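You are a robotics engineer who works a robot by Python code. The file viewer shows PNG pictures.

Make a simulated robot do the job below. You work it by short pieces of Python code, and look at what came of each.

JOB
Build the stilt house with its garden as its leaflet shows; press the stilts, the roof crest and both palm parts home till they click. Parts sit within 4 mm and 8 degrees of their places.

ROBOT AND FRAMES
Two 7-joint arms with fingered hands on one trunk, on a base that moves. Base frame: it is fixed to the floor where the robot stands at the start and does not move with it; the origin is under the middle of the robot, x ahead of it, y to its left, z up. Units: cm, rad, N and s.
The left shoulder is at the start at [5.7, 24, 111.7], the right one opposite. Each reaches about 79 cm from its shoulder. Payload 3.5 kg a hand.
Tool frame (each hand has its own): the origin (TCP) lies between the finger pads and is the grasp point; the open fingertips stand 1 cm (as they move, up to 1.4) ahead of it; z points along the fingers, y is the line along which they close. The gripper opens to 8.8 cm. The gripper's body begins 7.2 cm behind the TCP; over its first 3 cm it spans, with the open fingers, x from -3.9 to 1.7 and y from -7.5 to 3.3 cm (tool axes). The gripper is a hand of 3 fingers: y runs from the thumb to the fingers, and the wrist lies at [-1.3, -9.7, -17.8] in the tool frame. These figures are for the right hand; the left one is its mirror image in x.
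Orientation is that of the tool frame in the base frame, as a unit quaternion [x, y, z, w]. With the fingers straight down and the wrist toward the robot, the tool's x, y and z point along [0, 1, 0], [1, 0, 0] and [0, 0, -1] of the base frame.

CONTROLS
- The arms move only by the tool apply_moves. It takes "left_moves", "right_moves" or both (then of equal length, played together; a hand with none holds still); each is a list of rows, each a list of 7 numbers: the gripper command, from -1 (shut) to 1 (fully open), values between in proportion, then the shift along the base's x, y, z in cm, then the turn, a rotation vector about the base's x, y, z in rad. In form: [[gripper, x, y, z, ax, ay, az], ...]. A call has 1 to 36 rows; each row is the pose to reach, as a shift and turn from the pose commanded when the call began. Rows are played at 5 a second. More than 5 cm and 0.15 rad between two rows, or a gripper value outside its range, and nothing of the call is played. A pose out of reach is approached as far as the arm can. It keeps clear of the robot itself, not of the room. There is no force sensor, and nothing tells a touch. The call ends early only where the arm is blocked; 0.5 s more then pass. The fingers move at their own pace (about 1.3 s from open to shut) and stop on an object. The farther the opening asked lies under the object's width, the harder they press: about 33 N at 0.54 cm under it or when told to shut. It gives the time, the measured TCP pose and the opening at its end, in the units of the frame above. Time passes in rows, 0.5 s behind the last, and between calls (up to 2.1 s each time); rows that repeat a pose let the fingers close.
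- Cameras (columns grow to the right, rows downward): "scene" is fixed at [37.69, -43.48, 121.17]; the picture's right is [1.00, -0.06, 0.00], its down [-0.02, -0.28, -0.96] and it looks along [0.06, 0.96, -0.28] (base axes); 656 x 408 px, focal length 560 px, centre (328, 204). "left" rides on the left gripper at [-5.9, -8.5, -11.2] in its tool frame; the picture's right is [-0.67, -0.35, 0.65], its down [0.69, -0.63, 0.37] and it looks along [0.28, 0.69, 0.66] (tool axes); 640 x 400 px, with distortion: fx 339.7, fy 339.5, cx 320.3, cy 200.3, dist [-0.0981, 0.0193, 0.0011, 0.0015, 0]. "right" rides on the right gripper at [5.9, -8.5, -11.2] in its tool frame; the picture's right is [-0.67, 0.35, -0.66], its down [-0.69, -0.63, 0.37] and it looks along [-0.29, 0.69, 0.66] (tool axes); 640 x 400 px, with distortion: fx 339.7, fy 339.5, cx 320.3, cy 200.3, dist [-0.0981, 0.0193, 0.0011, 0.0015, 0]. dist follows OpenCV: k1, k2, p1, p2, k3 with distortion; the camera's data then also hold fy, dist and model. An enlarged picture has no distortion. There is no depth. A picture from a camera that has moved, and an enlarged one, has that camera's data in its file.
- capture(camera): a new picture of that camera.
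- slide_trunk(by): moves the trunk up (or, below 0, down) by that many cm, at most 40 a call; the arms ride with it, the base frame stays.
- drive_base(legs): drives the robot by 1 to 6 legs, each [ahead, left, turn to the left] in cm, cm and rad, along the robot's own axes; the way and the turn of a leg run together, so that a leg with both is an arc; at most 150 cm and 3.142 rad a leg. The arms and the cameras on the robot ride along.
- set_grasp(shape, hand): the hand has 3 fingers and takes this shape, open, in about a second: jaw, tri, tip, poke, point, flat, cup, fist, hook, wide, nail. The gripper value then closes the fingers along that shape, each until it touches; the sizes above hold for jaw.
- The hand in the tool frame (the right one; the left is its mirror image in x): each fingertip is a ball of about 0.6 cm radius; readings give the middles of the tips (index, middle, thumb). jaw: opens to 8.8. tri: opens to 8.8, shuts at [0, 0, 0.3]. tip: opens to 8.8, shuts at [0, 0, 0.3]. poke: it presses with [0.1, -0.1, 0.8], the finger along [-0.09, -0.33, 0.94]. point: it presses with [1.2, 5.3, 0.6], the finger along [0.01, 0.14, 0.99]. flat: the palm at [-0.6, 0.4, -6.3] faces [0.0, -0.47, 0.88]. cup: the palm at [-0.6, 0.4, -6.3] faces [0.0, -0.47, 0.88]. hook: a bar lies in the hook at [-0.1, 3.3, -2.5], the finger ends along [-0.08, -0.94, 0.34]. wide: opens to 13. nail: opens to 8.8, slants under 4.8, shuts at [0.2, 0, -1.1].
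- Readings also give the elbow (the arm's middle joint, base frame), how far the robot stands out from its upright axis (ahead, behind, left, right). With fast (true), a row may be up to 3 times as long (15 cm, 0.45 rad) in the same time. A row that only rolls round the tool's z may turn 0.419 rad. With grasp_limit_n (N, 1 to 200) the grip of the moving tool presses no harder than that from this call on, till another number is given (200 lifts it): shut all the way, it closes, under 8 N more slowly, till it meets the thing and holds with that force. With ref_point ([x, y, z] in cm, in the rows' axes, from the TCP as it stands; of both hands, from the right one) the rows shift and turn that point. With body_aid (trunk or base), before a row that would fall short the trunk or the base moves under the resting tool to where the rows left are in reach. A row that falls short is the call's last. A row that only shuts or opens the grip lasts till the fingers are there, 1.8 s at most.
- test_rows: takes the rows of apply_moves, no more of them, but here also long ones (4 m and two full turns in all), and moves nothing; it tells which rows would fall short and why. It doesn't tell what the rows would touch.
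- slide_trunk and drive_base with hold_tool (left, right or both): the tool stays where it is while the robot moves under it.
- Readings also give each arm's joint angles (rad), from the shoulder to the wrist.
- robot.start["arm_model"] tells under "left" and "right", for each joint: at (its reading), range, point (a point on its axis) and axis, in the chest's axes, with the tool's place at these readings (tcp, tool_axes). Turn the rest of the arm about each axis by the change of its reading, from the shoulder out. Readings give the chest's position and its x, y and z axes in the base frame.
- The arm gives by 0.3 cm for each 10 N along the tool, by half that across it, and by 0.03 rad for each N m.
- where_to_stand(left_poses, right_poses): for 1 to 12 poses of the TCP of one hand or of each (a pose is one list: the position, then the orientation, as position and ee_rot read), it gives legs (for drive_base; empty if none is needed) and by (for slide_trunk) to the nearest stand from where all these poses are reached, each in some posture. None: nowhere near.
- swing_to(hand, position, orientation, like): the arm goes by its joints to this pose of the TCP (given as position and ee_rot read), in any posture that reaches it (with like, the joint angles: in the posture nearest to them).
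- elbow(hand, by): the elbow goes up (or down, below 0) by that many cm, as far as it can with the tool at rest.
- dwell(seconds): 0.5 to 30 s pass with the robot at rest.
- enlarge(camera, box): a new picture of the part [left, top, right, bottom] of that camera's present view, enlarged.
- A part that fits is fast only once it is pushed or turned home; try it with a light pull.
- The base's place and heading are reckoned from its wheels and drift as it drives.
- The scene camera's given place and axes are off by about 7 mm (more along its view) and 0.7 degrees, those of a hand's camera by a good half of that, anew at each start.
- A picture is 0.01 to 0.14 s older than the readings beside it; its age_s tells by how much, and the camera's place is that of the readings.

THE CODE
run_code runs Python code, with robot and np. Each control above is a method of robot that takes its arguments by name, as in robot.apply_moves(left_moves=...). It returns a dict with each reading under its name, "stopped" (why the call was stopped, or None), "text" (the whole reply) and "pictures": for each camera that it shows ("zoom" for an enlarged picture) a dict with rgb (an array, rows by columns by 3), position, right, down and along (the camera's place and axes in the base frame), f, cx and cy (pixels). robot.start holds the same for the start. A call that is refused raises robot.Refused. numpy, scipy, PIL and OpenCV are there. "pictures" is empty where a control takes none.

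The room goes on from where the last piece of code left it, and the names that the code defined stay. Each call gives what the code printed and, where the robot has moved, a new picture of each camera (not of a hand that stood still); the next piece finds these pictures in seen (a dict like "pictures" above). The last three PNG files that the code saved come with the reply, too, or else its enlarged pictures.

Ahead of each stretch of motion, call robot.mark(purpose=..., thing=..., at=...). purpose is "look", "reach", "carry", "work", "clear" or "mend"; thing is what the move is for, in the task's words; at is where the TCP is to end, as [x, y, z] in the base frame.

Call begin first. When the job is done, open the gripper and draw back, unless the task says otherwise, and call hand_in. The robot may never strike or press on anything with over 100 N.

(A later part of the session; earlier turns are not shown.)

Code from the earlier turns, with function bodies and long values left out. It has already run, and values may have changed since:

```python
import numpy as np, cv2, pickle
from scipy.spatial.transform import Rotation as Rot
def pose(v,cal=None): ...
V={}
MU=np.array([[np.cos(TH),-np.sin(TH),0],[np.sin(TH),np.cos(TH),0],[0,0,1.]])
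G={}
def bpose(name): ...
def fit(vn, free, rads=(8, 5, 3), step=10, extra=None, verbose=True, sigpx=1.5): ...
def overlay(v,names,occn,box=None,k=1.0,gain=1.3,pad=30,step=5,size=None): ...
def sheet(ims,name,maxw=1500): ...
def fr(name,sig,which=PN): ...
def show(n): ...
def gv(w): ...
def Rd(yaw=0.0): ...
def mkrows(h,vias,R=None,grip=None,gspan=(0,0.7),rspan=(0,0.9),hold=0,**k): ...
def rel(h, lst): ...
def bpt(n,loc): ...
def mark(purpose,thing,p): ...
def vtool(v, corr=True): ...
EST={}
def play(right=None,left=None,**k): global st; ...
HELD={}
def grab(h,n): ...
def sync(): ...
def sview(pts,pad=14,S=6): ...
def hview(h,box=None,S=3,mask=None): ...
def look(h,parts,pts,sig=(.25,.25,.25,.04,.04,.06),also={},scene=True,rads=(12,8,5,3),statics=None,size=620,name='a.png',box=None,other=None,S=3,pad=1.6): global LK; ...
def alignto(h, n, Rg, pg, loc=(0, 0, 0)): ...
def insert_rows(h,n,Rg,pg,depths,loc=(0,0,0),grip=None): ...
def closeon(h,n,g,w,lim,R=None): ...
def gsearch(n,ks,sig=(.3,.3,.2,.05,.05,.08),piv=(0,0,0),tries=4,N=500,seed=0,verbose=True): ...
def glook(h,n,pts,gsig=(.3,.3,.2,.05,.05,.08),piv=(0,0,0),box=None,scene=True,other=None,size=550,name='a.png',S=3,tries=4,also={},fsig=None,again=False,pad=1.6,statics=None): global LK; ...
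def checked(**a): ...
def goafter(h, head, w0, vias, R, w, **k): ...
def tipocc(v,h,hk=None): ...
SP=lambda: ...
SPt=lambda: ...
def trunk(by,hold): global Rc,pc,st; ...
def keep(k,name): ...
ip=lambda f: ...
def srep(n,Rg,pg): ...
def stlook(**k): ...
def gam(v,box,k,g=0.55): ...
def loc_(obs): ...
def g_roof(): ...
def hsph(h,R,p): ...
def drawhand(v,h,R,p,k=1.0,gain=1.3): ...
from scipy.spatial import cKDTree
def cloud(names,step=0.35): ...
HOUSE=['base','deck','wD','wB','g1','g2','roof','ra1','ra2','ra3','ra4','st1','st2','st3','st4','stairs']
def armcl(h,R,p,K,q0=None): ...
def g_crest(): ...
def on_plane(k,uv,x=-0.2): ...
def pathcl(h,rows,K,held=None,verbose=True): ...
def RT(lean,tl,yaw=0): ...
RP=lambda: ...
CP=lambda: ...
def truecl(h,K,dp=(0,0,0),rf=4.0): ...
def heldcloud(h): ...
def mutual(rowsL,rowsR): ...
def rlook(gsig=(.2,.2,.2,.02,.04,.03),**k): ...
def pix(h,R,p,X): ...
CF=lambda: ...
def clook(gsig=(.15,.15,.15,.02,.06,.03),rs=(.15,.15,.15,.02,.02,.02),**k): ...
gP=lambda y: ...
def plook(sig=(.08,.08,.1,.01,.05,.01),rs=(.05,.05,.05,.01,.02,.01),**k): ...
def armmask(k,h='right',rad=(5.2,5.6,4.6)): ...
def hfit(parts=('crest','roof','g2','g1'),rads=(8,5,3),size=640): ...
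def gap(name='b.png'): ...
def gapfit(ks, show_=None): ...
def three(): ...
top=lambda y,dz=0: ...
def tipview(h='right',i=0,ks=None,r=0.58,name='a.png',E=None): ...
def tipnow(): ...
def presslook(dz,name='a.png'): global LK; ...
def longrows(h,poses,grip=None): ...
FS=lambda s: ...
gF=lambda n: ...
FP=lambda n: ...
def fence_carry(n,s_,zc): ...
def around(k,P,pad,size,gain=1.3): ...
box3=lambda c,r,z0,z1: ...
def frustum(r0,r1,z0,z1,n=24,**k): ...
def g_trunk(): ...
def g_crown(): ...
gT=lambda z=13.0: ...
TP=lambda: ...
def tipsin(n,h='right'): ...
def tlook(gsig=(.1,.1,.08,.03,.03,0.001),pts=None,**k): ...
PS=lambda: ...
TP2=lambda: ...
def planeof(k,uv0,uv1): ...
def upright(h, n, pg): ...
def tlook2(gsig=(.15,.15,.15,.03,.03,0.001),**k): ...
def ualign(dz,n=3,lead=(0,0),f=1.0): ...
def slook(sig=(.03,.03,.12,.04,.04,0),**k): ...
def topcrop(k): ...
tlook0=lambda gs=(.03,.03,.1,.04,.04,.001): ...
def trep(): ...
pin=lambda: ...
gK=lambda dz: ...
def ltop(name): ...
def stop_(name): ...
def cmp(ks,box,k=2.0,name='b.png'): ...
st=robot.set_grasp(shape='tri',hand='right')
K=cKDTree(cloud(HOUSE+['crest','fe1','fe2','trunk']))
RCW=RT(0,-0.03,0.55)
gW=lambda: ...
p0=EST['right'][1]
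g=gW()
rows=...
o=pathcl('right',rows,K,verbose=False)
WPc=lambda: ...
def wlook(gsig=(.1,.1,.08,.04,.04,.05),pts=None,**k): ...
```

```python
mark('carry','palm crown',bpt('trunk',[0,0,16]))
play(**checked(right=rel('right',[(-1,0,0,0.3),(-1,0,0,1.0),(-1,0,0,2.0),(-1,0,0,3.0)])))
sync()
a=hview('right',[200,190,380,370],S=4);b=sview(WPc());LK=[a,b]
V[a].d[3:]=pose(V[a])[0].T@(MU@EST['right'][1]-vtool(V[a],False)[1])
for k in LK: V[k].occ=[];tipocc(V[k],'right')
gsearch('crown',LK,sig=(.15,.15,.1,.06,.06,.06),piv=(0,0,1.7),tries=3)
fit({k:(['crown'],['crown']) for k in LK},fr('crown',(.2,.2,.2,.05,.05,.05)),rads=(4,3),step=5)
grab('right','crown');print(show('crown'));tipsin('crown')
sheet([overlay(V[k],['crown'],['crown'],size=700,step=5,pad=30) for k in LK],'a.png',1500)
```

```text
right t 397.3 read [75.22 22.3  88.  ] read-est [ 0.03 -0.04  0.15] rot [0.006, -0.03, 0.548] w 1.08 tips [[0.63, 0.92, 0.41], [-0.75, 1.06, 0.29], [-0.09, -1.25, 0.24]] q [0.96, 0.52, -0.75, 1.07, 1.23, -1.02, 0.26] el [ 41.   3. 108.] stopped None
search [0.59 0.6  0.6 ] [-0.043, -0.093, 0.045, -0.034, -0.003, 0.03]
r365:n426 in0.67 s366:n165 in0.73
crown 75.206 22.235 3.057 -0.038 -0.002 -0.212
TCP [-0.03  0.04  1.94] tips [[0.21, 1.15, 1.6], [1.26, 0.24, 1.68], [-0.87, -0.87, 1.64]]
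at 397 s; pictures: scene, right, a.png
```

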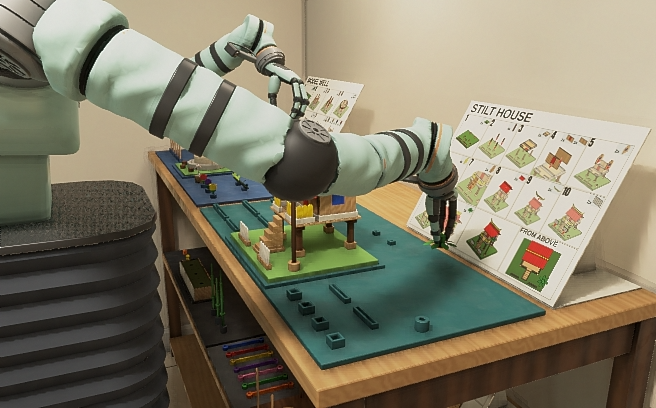

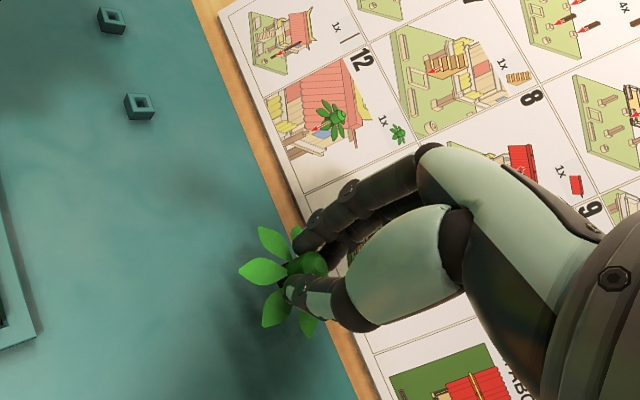

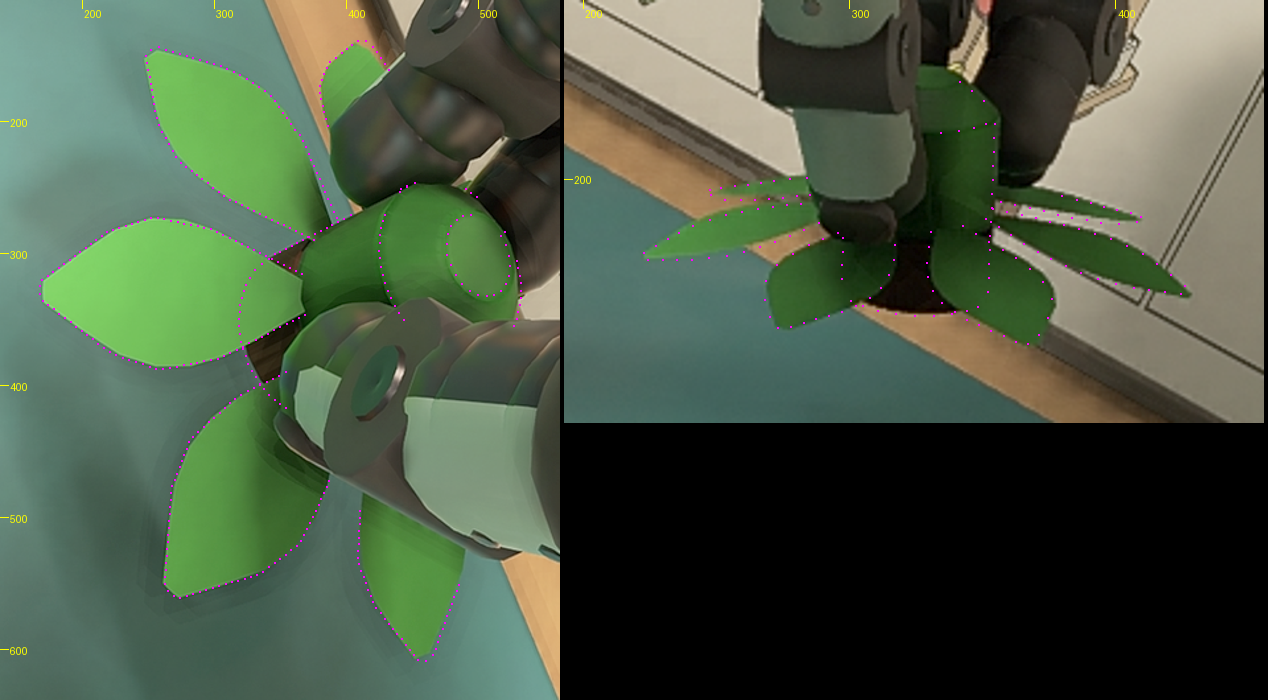

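```python
WS=lambda:(bpose('base')[0],bpt('trunk',[0,0,G['tL']]))
Rt,pt=alignto('right','crown',WS()[0],WS()[1]+[0,0,G['pinl']+0.5]);p0=EST['right'][1];print(pt,Rot.from_matrix(Rt@Rd().T).as_rotvec())
rows=mkrows('right',[[73,21,96],[57,20.5,102.0],pt+[0.3,-0.3,0.6],pt],Rt,rad=[5,4,0.5],vmax=3.0)
o=pathcl('right',rows,K,heldcloud('right'),verbose=False);print(len(rows),[(float(x[3]),float(x[6]),float(x[7])) for x in o])
assert min(x[6] for x in o[:-2])>0.7 and min(x[3] for x in o)>1.2
play(**checked(right=rows))
def wlook2(gsig=(.15,.15,.12,.04,.04,.04),**k):
    wlook(gsig=gsig,pts=WPc()+[bpt('trunk',[0,0,11])],other=('left',[440,0,640,200]),also=fr('trunk',(.01,.01,.02,.003,.003,0)),**k);srep('crown',*WS());print('trunk top',(bpt('trunk',[0,0,14])-PS()[1]-[0,0,14]).round(2))
sync();wlook2()
```

```text
[ 49.41  26.62 101.58] [ 0.05 -0.03  0.76]
15 [(6.3, 8.4, 1.02), (6.1, 8.9, 1.06), (6.7, 10.0, 1.12), (7.7, 8.7, 1.11), (9.0, 7.4, 0.98), (9.5, 6.6, 0.84), (8.5, 6.6, 0.72), (6.9, 6.5, 0.6), (6.0, 6.5, 0.49), (5.3, 5.8, 0.39), (4.8, 3.5, 0.3), (5.0, 1.8, 0.23), (5.5, 1.2, 0.19), (5.0, 0.9, 0.16), (4.6, 0.5, 0.15)]
right t 400.8 read [ 49.57  26.63 101.65] read-est [0.16 0.   0.07] rot [0.053, -0.03, 0.763] w 1.08 tips [[0.63, 0.92, 0.41], [-0.75, 1.06, 0.29], [-0.09, -1.25, 0.24]] q [0.82, 0.96, -0.74, 2.36, 1.38, -1.51, 1.08] el [ 35.  -9. 112.] stopped None
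r367 view score 0.65 tries 8 [-0.17  0.02 -0.  ]
l369 view score 0.64 tries 8 [0.06 0.05 0.04]
est change [-0.02  0.08  0.07] [0.0021, 0.0026, 0.001]
search [0.41 0.41] [0.096, 0.006, -0.088, -0.006, 0.002, 0.011]
est change [0. 0. 0.] [0.0, 0.0, 0.0]
r367:n2884 in0.82 s368:n1083 in0.46 l369:n1345 in0.77
crown 49.508 26.661 16.757 -0.002 0.007 0.013 sd [0.007, 0.007, 0.008, 0.002, 0.002, 0.002] score [0.64, 0.0, 0.62]
in hand [-0.19 -0.04  2.03] [-0.052, 0.04, -0.748]
TCP [-0.14  0.04  2.04] tips [[0.11, 1.15, 1.7], [1.15, 0.23, 1.78], [-0.99, -0.86, 1.73]]
crown off [0.06, 0.09, 1.38] rot [-0.002, 0.008, 0.011]
trunk top [-0.01  0.01 -0.05]
at 401 s; pictures: scene, right, a.png
```

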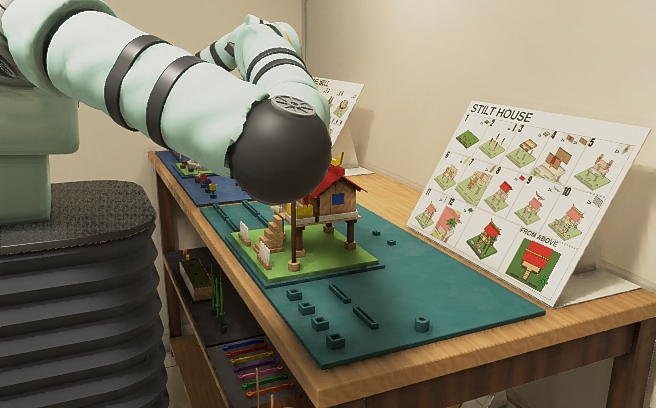

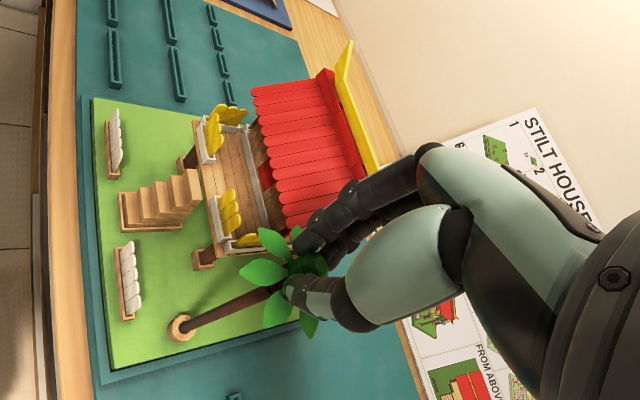

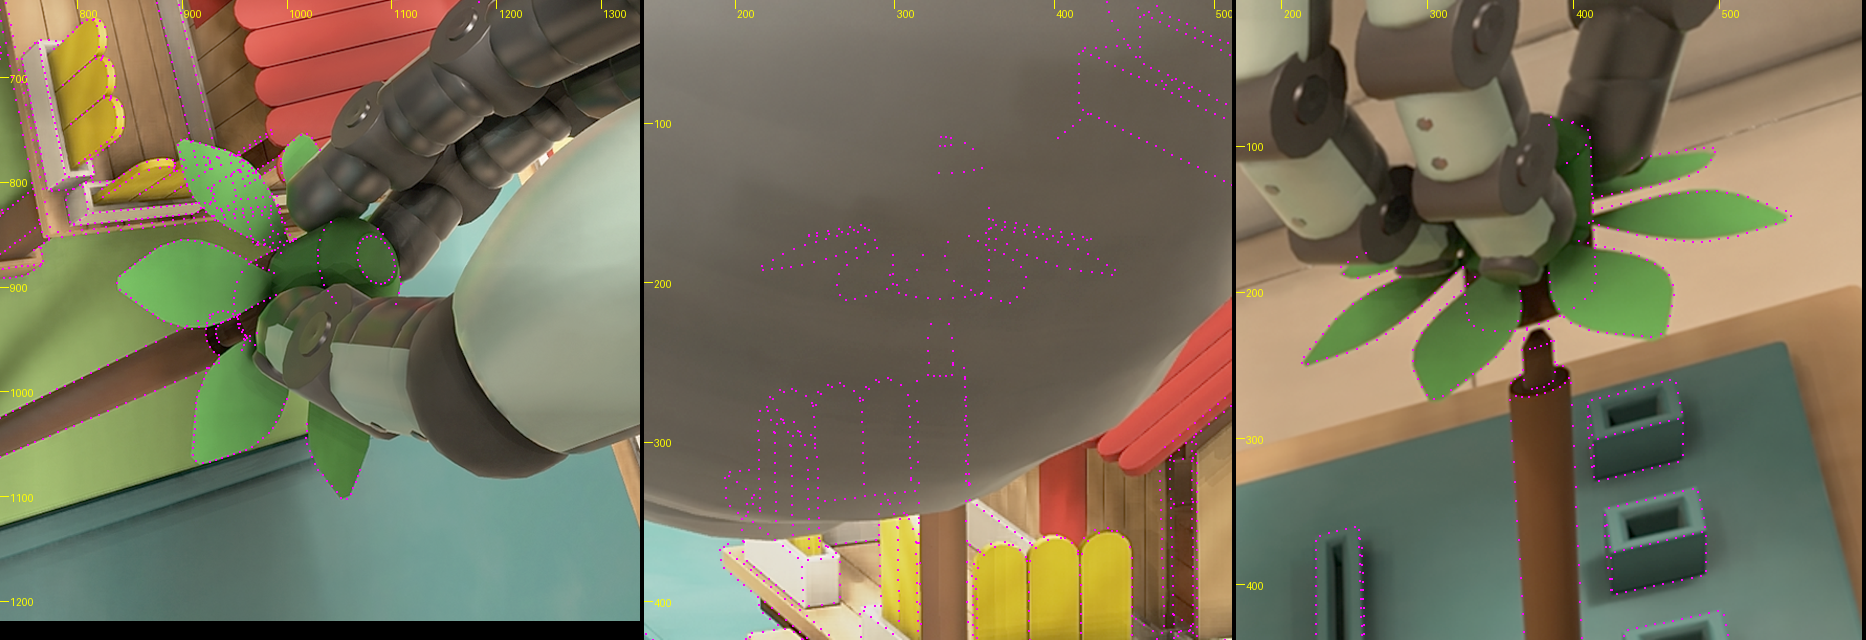

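```python
import inspect
wlook2(scene=False)
tipsin('crown')
print({k:v for k,v in G.items() if k.startswith('t') or k.startswith('c')})
print(st['right_joint_angles'] if 'right_joint_angles' in st else st.keys())
```

```text
r370 view score 0.65 tries 8 [-0.17  0.04 -0.  ]
l371 view score 0.64 tries 8 [0.04 0.05 0.04]
est change [-0. -0. -0.] [0.0002, -0.0001, 0.0001]
search [0.65 0.65] [-0.002, -0.002, 0.009, -0.001, 0.001, -0.002]
est change [0. 0. 0.] [0.0, 0.0, 0.0]
r370:n2873 in0.82 l371:n1344 in0.76
crown 49.506 26.659 16.759 -0.003 0.007 0.013 sd [0.007, 0.007, 0.008, 0.002, 0.002, 0.002] score [0.66, 0.62]
in hand [-0.19 -0.04  2.03] [-0.053, 0.04, -0.749]
TCP [-0.14  0.04  2.03] tips [[0.12, 1.15, 1.7], [1.16, 0.23, 1.78], [-0.98, -0.86, 1.72]]
crown off [0.06, 0.09, 1.38] rot [-0.002, 0.008, 0.011]
trunk top [-0.01  0.01 -0.05]
TCP [-0.14  0.04  2.03] tips [[0.12, 1.15, 1.7], [1.16, 0.23, 1.78], [-0.98, -0.86, 1.72]]
{'tu': -8.98913422603858, 'ta': 5.080016306198751, 'tb': 3.4471744372272033, 'thh': 0.648984222664416, 'ch': 0.9148201756053687, 'cw': 0.7523256277596314, 'cbu': 5.846626525070141, 'cmu': -1.5518900413601169, 'cl': 10.546248642015781, 'cgv': 5.70522871088598, 'cgu': 2.158409743672981, 'cgl': 7.558017978326678, 'csu': -4.150223434546618, 'crl': 3.550285828090054, 'cfu': -5.952589159303254, 'cfv': 3.401568691161618, 'ct': 0.3999799129234148, 'cL': 4.978134984958087, 'cH': 0.9794207779354178, 'cx1': 6.583829586422719, 'cx2': 7.597762955916179, 'cz2': 2.993923652203101, 'crest.u': 59.539326875034604, 'crest.v': 36.937434068693854, 'crest.z': 16.93675455989867, 'crest.rx': -0.0008423157567610577, 'crest.ry': 0.004187200266256735, 'crest.yaw': -0.010163155354440094, 'tr': 0.3937896231813415, 'tL': 14.004762523415728, 'trunk.u': 49.4372181273619, 'trunk.v':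 26.56846607691584, 'trunk.z': 1.376289648386536, 'trunk.rx': -0.00035301150914976713, 'trunk.ry': 0.000676263997957772, 'trunk.yaw': 8.740809071531297e-05, 'cz1': 0.6061942278436514, 'cpr': 0.2, 'cpl': 1.0, 'crown.u': 49.5060496905064, 'crown.v': 26.659131018166367, 'crown.z': 16.75896393515976, 'crown.rx': -0.0025070475412318797, 'crown.ry': 0.007206070832936414, 'crown.yaw': 0.012646820135974192}
dict_keys(['stopped', 'text', 't', 'left_position', 'left_ee_rot', 'left_width', 'left_shape', 'left_fingertips', 'left_joint angles', 'left_elbow', 'right_position', 'right_ee_rot', 'right_width', 'right_shape', 'right_fingertips', 'right_joint angles', 'right_elbow', "right joints allow a turn about the tool's z of", 'trunk travel left (down, up)', 'robot x, y, heading', 'stands out', 'chest position', 'chest axes', 'pictures'])
at 401 s; pictures: a.png
```

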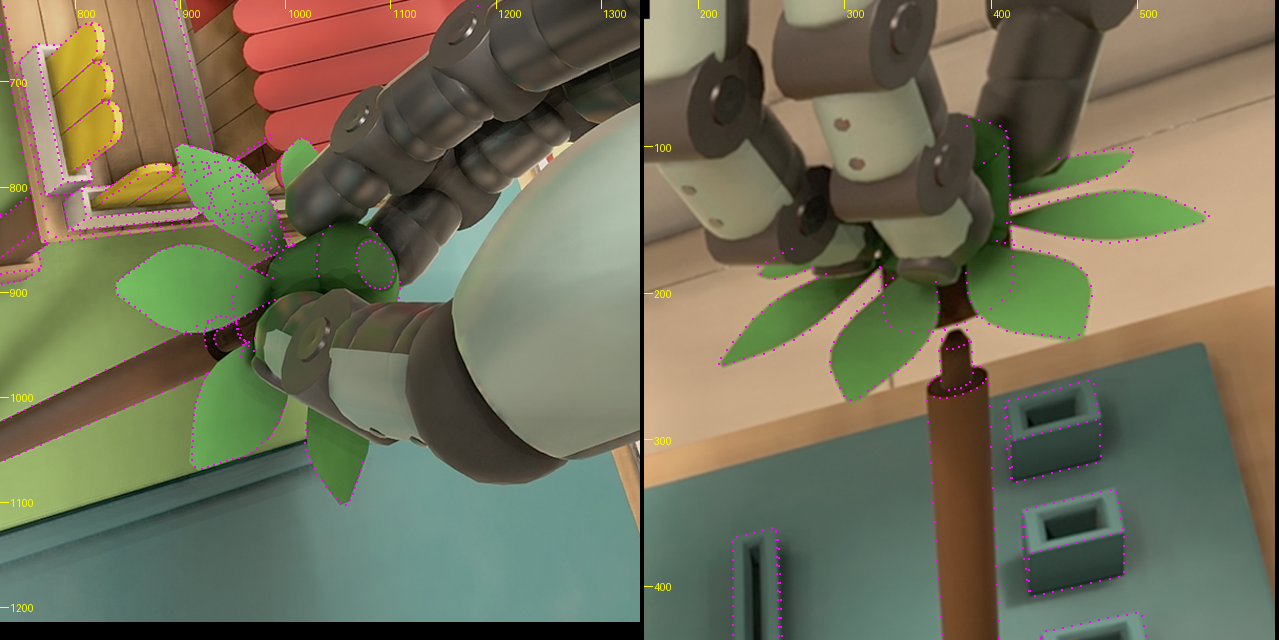

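```python
Rg,pg=WS()
rows=insert_rows('right','crown',Rg,pg,[1.2,1.0,0.8,0.62])
print(np.round(rows,3))
mark('carry','palm crown',alignto('right','crown',Rg,pg,(0,0,0))[1])
play(**checked(right=rows))
wlook2(scene=False);tipsin('crown')
```

```text
[[-1.   -0.04 -0.11 -0.18  0.01 -0.01 -0.01]
 [-1.   -0.04 -0.11 -0.38  0.01 -0.01 -0.01]
 [-1.   -0.04 -0.11 -0.58  0.01 -0.01 -0.01]
 [-1.   -0.04 -0.11 -0.76  0.01 -0.01 -0.01]]
right t 402.0 read [ 49.41  26.42 100.94] read-est [ 0.1  -0.19  0.05] rot [0.054, -0.042, 0.752] w 1.08 tips [[0.63, 0.92, 0.41], [-0.75, 1.06, 0.29], [-0.09, -1.25, 0.24]] q [0.78, 0.96, -0.74, 2.37, 1.34, -1.5, 1.08] el [ 35.  -9. 111.] stopped None
r372 view score 0.66 tries 8 [-0.14  0.02  0.02]
l373 view score 0.65 tries 8 [0.04 0.05 0.04]
est change [-0.08 -0.06  0.05] [0.0029, -0.002, 0.0036]
search [0.64 0.64] [-0.011, -0.004, 0.016, -0.001, 0.003, 0.002]
est change [0. 0. 0.] [0.0, 0.0, 0.0]
r372:n2865 in0.82 l373:n1321 in0.78
crown 49.361 26.518 16.057 0.003 -0.002 0.006 sd [0.007, 0.007, 0.008, 0.003, 0.002, 0.002] score [0.68, 0.6]
in hand [-0.19 -0.05  2.02] [-0.052, 0.041, -0.748]
TCP [-0.12  0.05  2.02] tips [[0.13, 1.16, 1.69], [1.17, 0.24, 1.77], [-0.97, -0.85, 1.71]]
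crown off [-0.09, -0.05, 0.68] rot [0.003, -0.002, 0.004]
trunk top [-0.    0.01 -0.06]
TCP [-0.12  0.05  2.02] tips [[0.13, 1.16, 1.69], [1.17, 0.24, 1.77], [-0.97, -0.85, 1.71]]
at 402 s; pictures: scene, right, a.png
```

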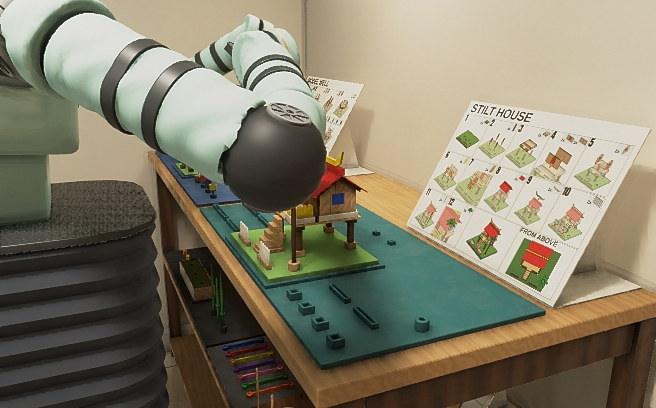

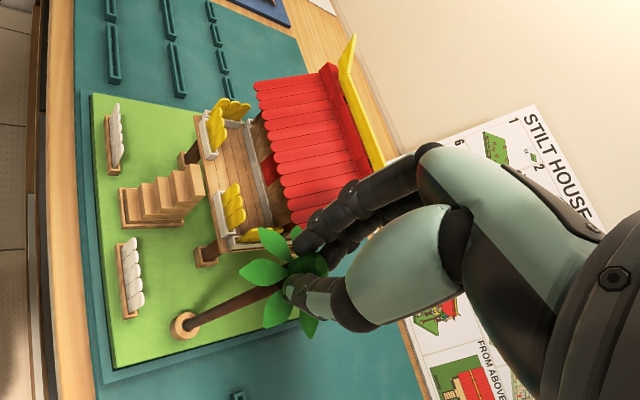

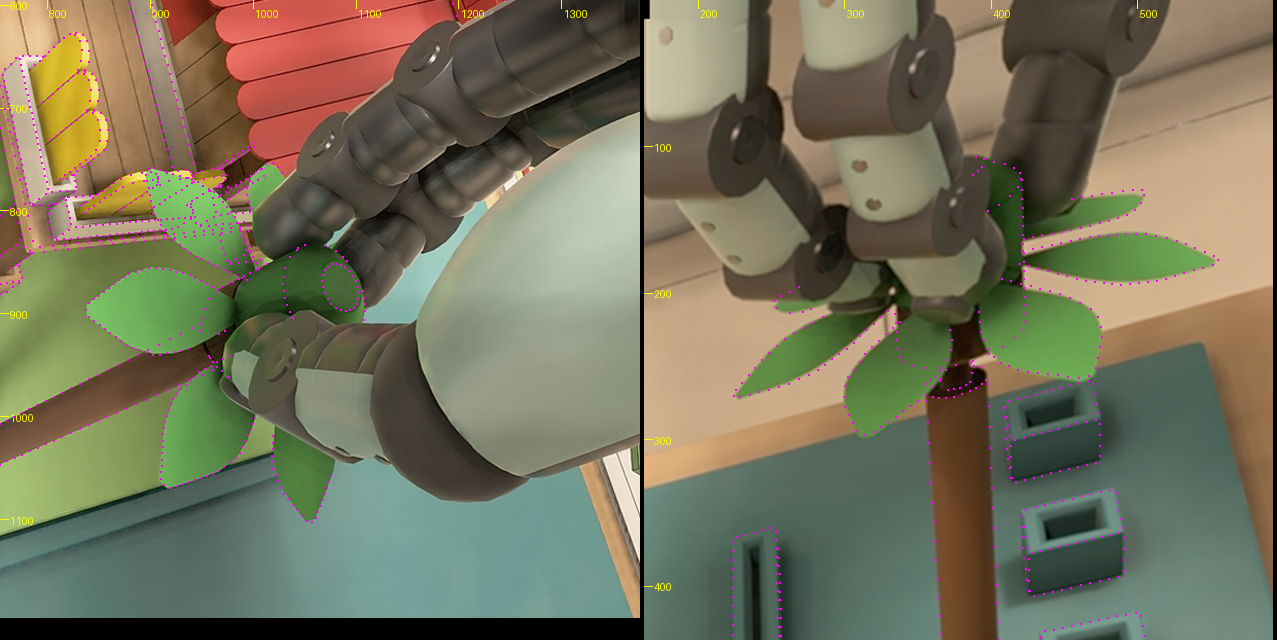

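```python
play(**checked(right=rel('right',[(-1,0.04,0.025,-0.17),(-1,0.05,0.03,-0.34),(-1,0.05,0.03,-0.5)])))
wlook2(scene=False);tipsin('crown')
```

```text
right t 402.8 read [ 49.27  26.55 100.5 ] read-est [-0.02 -0.04  0.06] rot [0.054, -0.042, 0.752] w 1.08 tips [[0.63, 0.92, 0.41], [-0.75, 1.06, 0.29], [-0.09, -1.25, 0.24]] q [0.77, 0.96, -0.74, 2.36, 1.32, -1.49, 1.07] el [ 34.  -9. 111.] stopped None
r374 view score 0.66 tries 8 [-0.16 -0.14  0.05]
l375 view score 0.64 tries 8 [0.03 0.04 0.03]
est change [0.05 0.02 0.  ] [-0.0007, 0.0002, -0.0005]
search [0.64 0.64] [0.011, 0.002, -0.007, -0.002, 0.001, -0.001]
est change [0. 0. 0.] [0.0, 0.0, 0.0]
r374:n2842 in0.83 l375:n1302 in0.77
crown 49.465 26.570 15.554 0.001 -0.001 0.005 sd [0.007, 0.007, 0.008, 0.003, 0.002, 0.002] score [0.67, 0.61]
in hand [-0.19 -0.05  2.02] [-0.053, 0.042, -0.748]
TCP [-0.13  0.04  2.03] tips [[0.12, 1.16, 1.69], [1.16, 0.23, 1.78], [-0.98, -0.86, 1.71]]
crown off [0.02, -0.0, 0.17] rot [0.001, -0.0, 0.003]
trunk top [-0.01  0.01 -0.06]
TCP [-0.13  0.04  2.03] tips [[0.12, 1.16, 1.69], [1.16, 0.23, 1.78], [-0.98, -0.86, 1.71]]
at 403 s; pictures: scene, right, a.png
```

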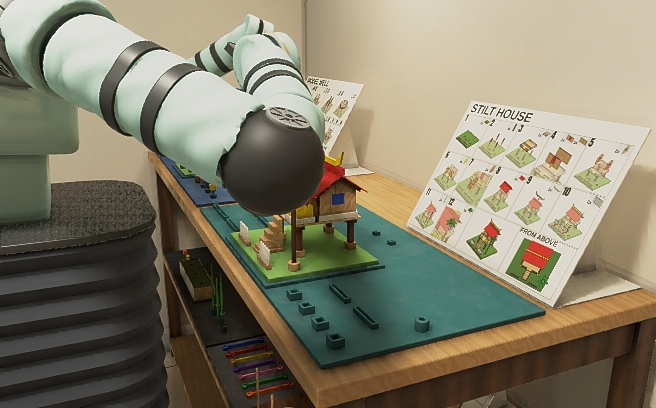

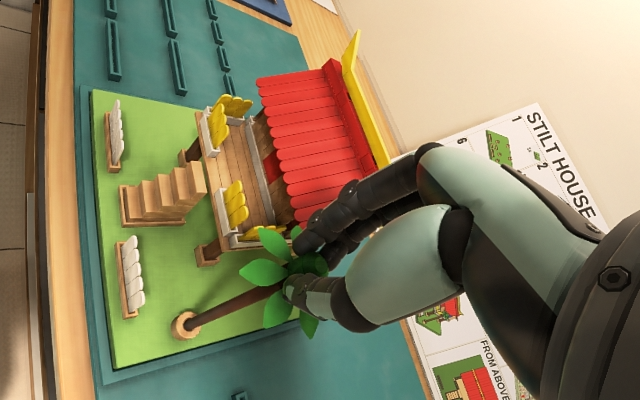

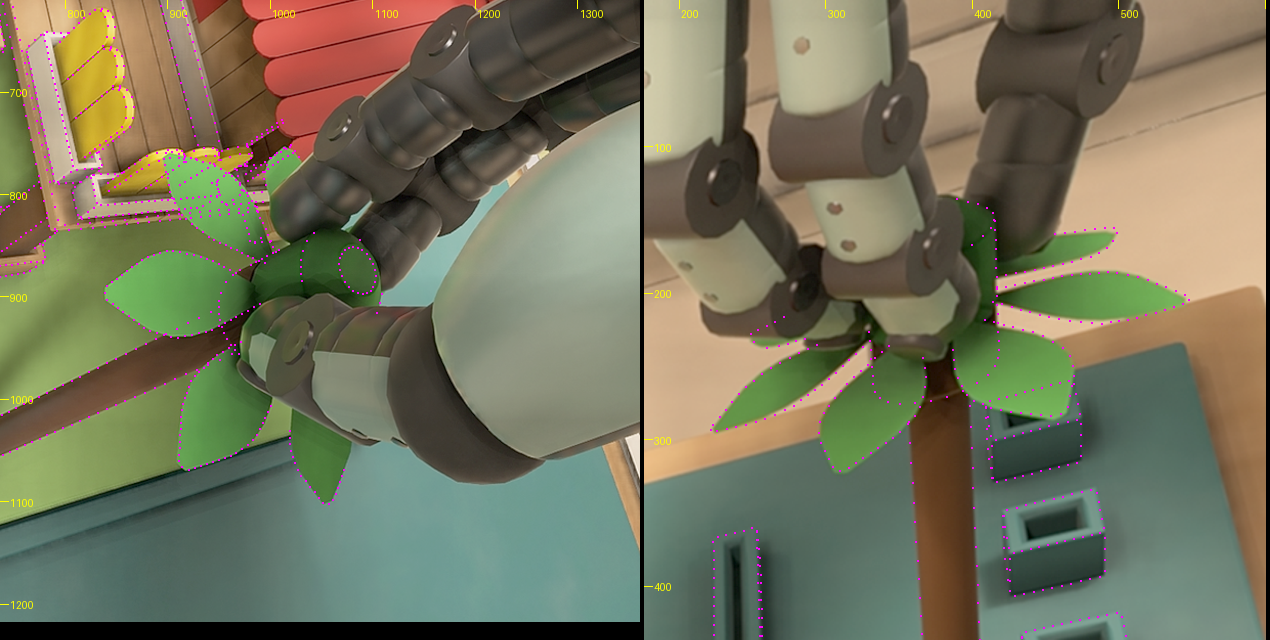

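```python
ltop('w0')
mark('work','palm crown',EST['right'][1]+[0,0,-0.2])
play(**checked(right=rel('right',[(-1,0,0,-0.12),(-1,0,0,-0.25),(-1,0,0,-0.38),(-1,0,0,-0.5)])),grasp_limit_n=12)
ltop('w1')
Hsave=HELD.pop('right');ESTsave=(EST['right'][0].copy(),EST['right'][1].copy())
G['crown.z']-=0.12
EST['right']=(ESTsave[0],ESTsave[1]+[0,0,0.3])
try:
    look('right',['crown'],WPc()+[bpt('trunk',[0,0,11])],(.15,.15,.15,.04,.04,.04),scene=False,also=fr('trunk',(.01,.01,.02,.01,.01,0)),box=[0,0,480,400],other=('left',[440,0,640,200]))
    srep('crown',*WS());print('trunk top',(bpt('trunk',[0,0,14])-PS()[1]-[0,0,14]).round(2));tipsin('crown');print('defl',(EST['right'][1]-ESTsave[1]).round(2))
except Exception as e:
    import traceback;traceback.print_exc()
cmp(['w0','w1'],[0,130,300,430],2.5)
```

```text
right t 404.0 read [ 49.4   26.61 100.14] read-est [0.07 0.01 0.2 ] rot [0.052, -0.046, 0.752] w 1.0 tips [[0.79, 0.74, 0.3], [-0.77, 0.96, 0.32], [-0.04, -1.11, 0.21]] q [0.77, 0.96, -0.75, 2.36, 1.31, -1.48, 1.06] el [ 34.  -8. 110.] stopped None
r376 view score 0.66 tries 8 [-0.08 -0.08  0.08]
l377 view score 0.64 tries 8 [ 0.03  0.03 -0.02]
est change [-0.06  0.01 -0.03] [0.0003, -0.0013, 0.0007]
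r376:n2842 in0.81 l377:n1281 in0.75
crown 49.457 26.583 15.421 -0.003 -0.000 -0.012 sd [0.006, 0.006, 0.007, 0.003, 0.002, 0.002] score [0.68, 0.6]
crown off [-0.0, -0.0, 0.04] rot [-0.002, 0.0, -0.014]
trunk top [ 0.01  0.02 -0.06]
TCP [-0.19  0.04  1.93] tips [[-0.2, 1.14, 1.71], [1.04, 0.17, 1.65], [-0.96, -0.74, 1.65]]
defl [-0.06  0.02  0.27]
at 404 s; pictures: scene, a.png, b.png
```

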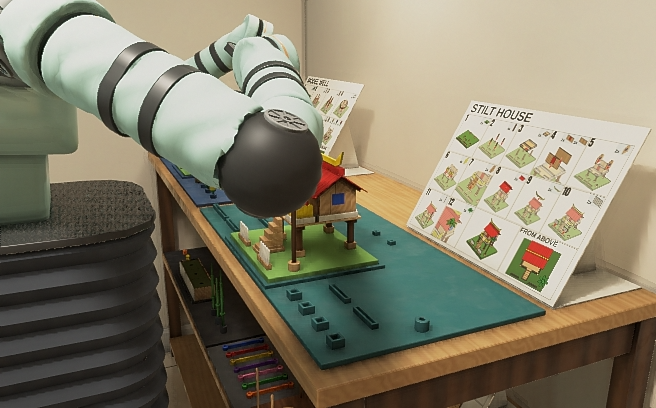

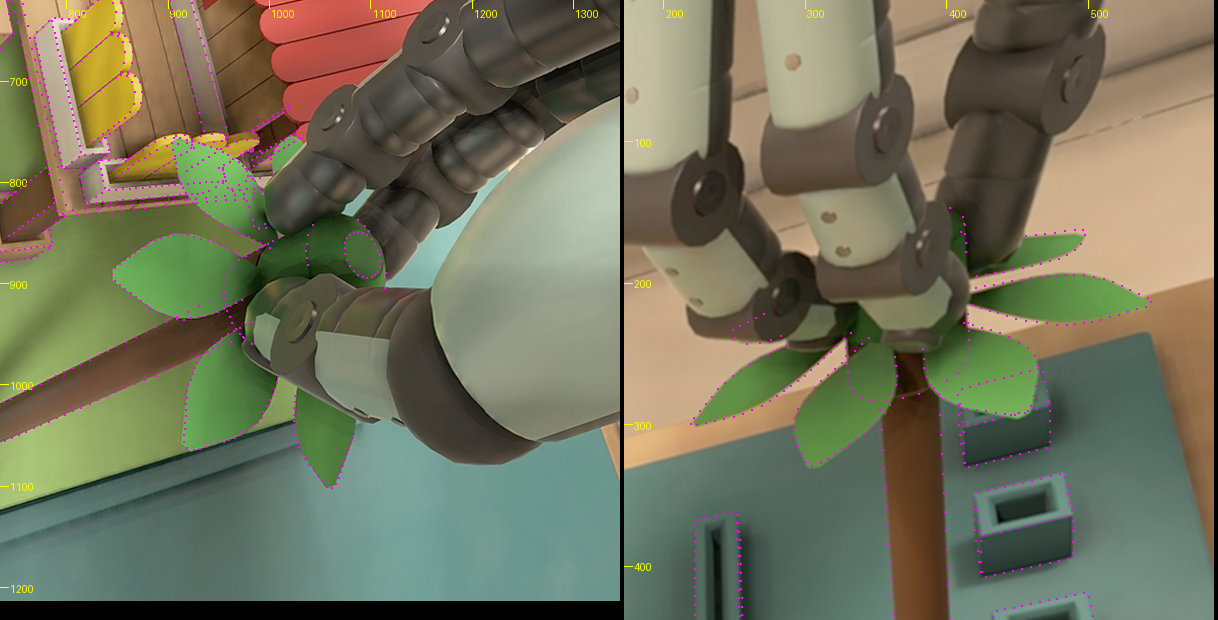

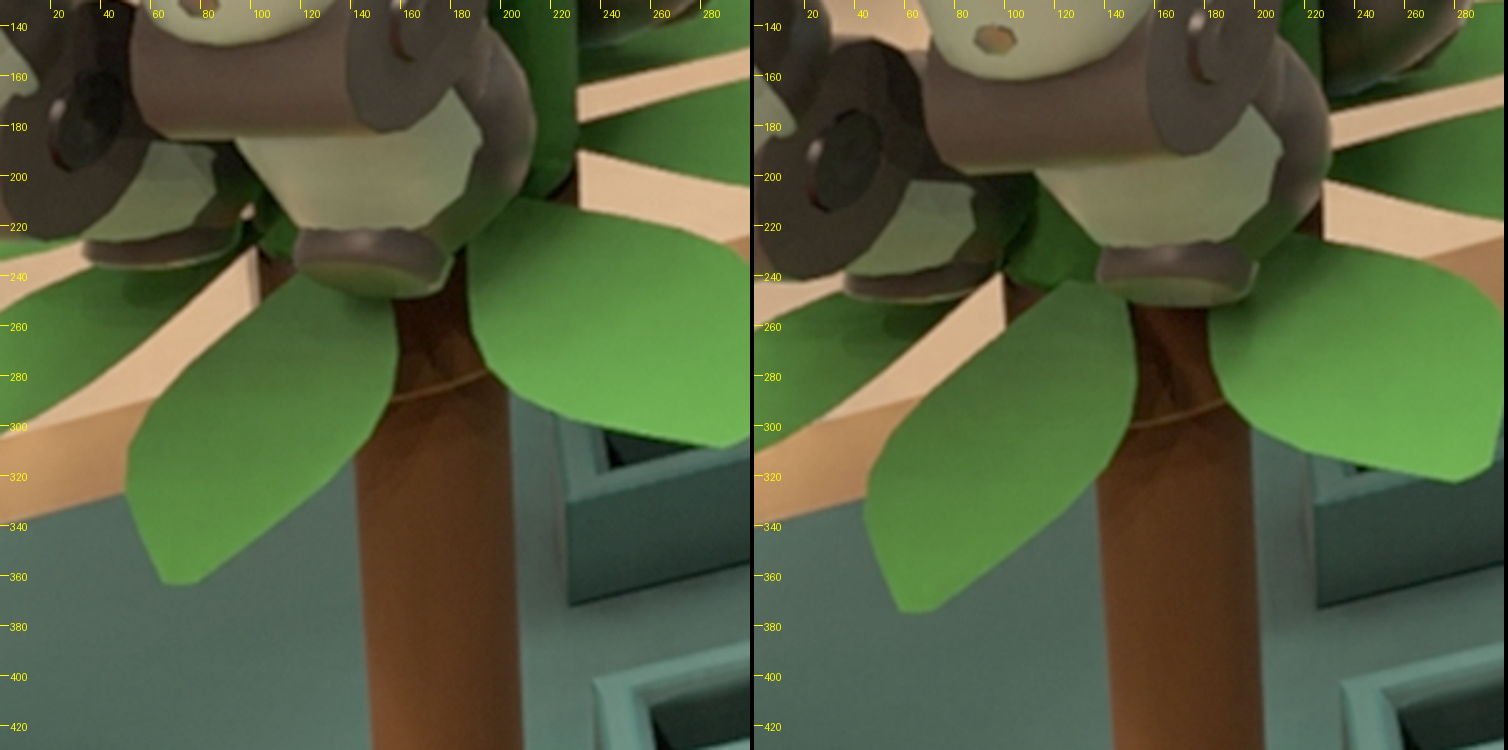

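```python
DEF=EST['right'][1]-ESTsave[1]
play(**checked(right=rel('right',[(-1,0,0,-0.16),(-1,0,0,-0.32),(-1,0,0,-0.48),(-1,0,0,-0.62)])))
ltop('w2')
Ecmd=(EST['right'][0].copy(),EST['right'][1]-DEF)
EST['right']=(EST['right'][0],EST['right'][1]+[0,0,0.5])
def wpress():
    look('right',['crown'],WPc()+[bpt('trunk',[0,0,11])],(.15,.15,.15,.04,.04,.04),scene=False,also=fr('trunk',(.01,.01,.02,.01,.01,0)),box=[0,0,480,400],other=('left',[440,0,640,200]))
    srep('crown',*WS());print('trunk top',(bpt('trunk',[0,0,14])-PS()[1]-[0,0,14]).round(2));tipsin('crown');print('defl',(EST['right'][1]-Ecmd[1]).round(2))
wpress()
cmp(['w1','w2'],[0,130,300,430],2.5)
```

```text
right t 404.9 read [ 49.38  26.61 100.1 ] read-est [ 0.11 -0.01  0.51] rot [0.052, -0.046, 0.755] w 1.01 tips [[0.79, 0.74, 0.3], [-0.72, 1.1, 0.31], [-0.04, -1.11, 0.21]] q [0.76, 0.96, -0.75, 2.36, 1.31, -1.48, 1.05] el [ 34.  -8. 110.] stopped None
r378 view score 0.66 tries 8 [-0.1  -0.04 -0.08]
l379 view score 0.65 tries 8 [ 0.19  0.01 -0.08]
est change [-0.   -0.01  0.07] [0.0013, -0.0021, 0.0019]
r378:n2828 in0.82 l379:n1265 in0.75
crown 49.455 26.598 15.419 -0.001 -0.004 -0.013 sd [0.007, 0.007, 0.008, 0.003, 0.002, 0.002] score [0.68, 0.59]
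crown off [-0.0, -0.0, 0.04] rot [-0.001, -0.003, -0.014]
trunk top [ 0.01  0.03 -0.06]
TCP [-0.19  0.04  1.89] tips [[-0.2, 1.14, 1.67], [1.11, 0.3, 1.63], [-0.96, -0.75, 1.62]]
defl [-0.07  0.03  0.85]
at 405 s; pictures: scene, a.png, b.png
```

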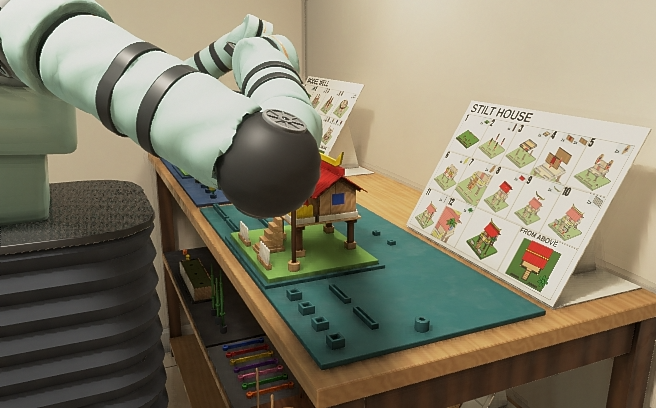

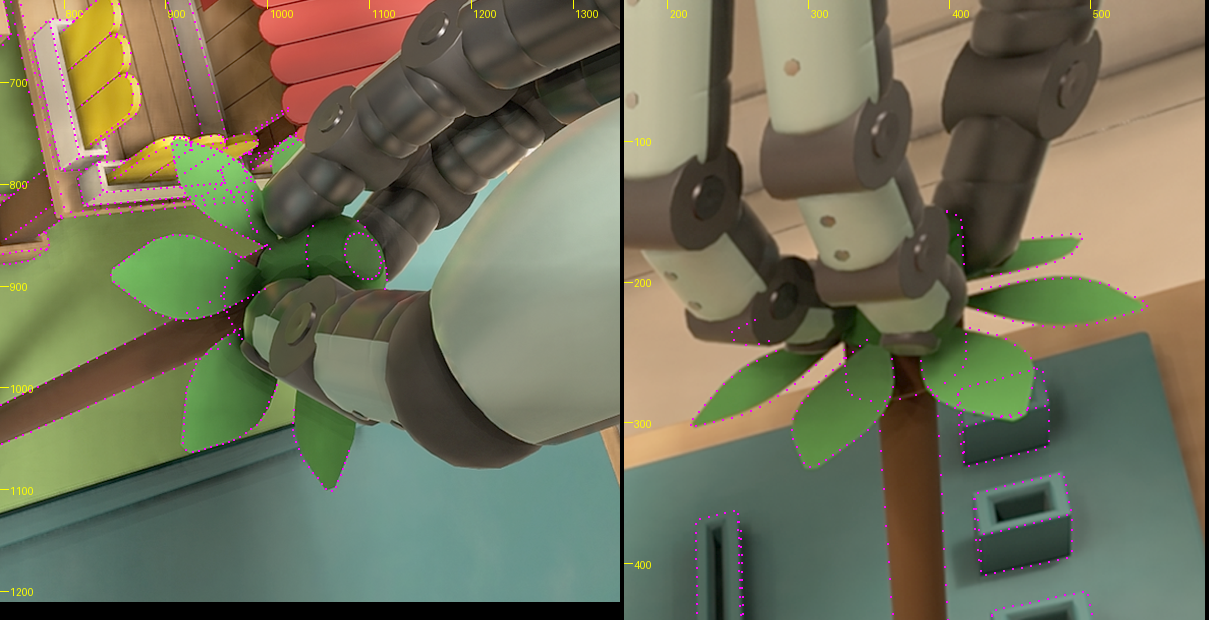

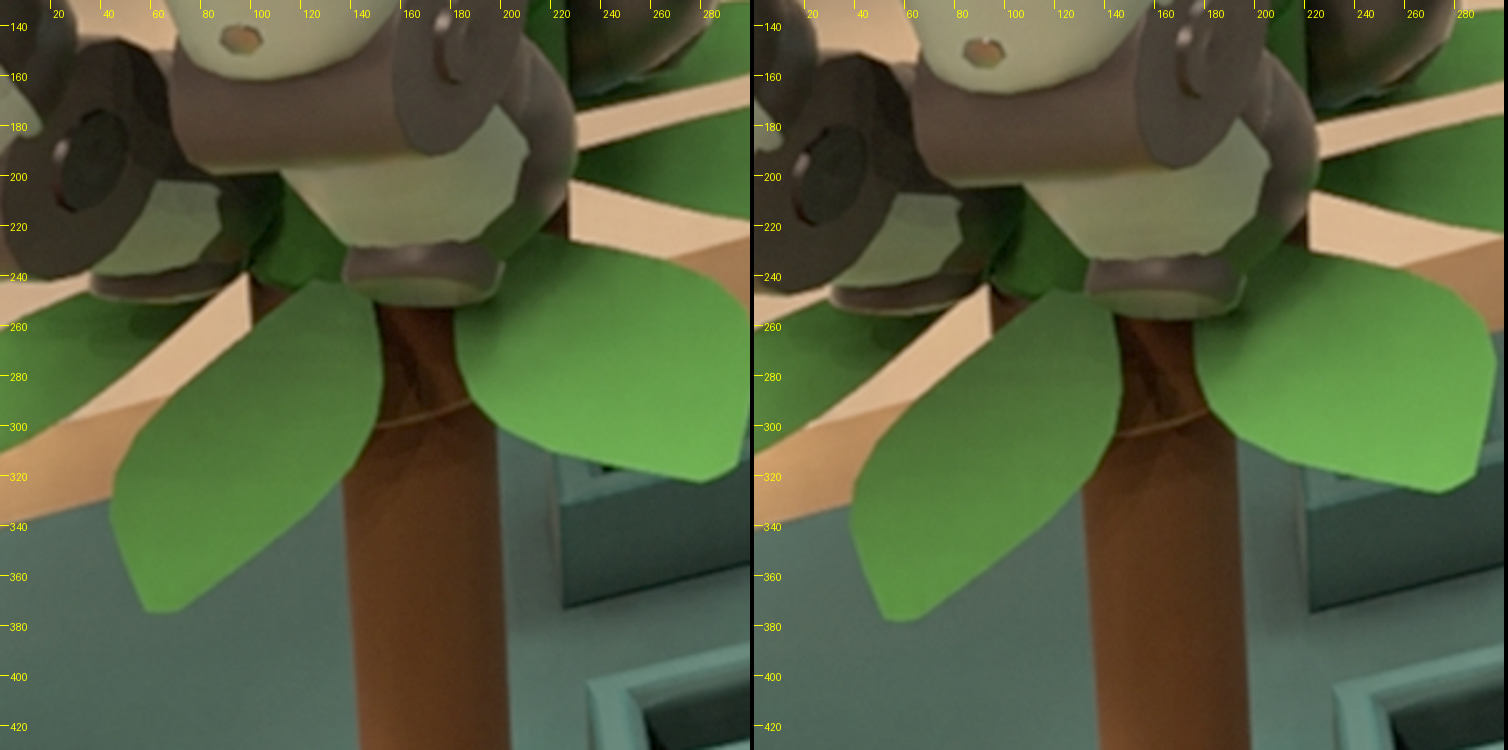

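```python
play(**checked(right=rel('right',[(-1,0,0,0.4),(-1,0,0,0.8)])))
EST['right']=(Ecmd[0],Ecmd[1]+[-0.05,0.02,0.85])
ltop('w3')
play(**checked(right=rel('right',[(-1,0,0,0.0),(-1,0,0,0.15),(-1,0,0,0.3),(-1,0,0,0.45),(-1,0,0,0.6)])),grasp_limit_n=1.5)
ltop('w4')
Ecmd=(EST['right'][0].copy(),EST['right'][1].copy())
wpress()
cmp(['w2','w3','w4'],[0,100,300,430],2.1)
```

```text
right t 405.5 read [ 49.44  26.64 100.14] read-est [ 0.18  0.01 -0.83] rot [0.053, -0.041, 0.752] w 0.98 tips [[0.79, 0.74, 0.3], [-0.72, 1.1, 0.31], [-0.04, -1.11, 0.21]] q [0.77, 0.96, -0.75, 2.36, 1.31, -1.49, 1.07] el [ 35.  -9. 111.] stopped None
right t 406.8 read [ 49.33  26.49 100.7 ] read-est [ 0.05 -0.13 -0.07] rot [0.052, -0.043, 0.752] w 0.98 tips [[0.85, 0.87, 0.22], [-0.76, 1.17, 0.37], [-0.03, -1.28, 0.18]] q [0.78, 0.96, -0.75, 2.37, 1.33, -1.49, 1.08] el [ 35.  -9. 111.] stopped None
r380 view score 0.66 tries 8 [-0.19 -0.01  0.02]
l381 view score 0.64 tries 8 [ 0.21  0.06 -0.02]
est change [-0.01  0.03 -0.15] [0.0005, 0.0017, -0.0004]
r380:n2866 in0.81 l381:n1311 in0.76
crown 49.448 26.567 15.425 -0.001 -0.001 -0.012 sd [0.006, 0.006, 0.007, 0.002, 0.002, 0.002] score [0.67, 0.61]
crown off [-0.0, -0.0, 0.05] rot [-0.001, -0.001, -0.014]
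trunk top [-0.    0.01 -0.06]
TCP [-0.18  0.09  2.34] tips [[-0.14, 1.31, 2.2], [1.19, 0.37, 2.01], [-1.08, -0.81, 2.08]]
defl [-0.02  0.03 -0.15]
at 407 s; pictures: scene, right, a.png, b.png
```

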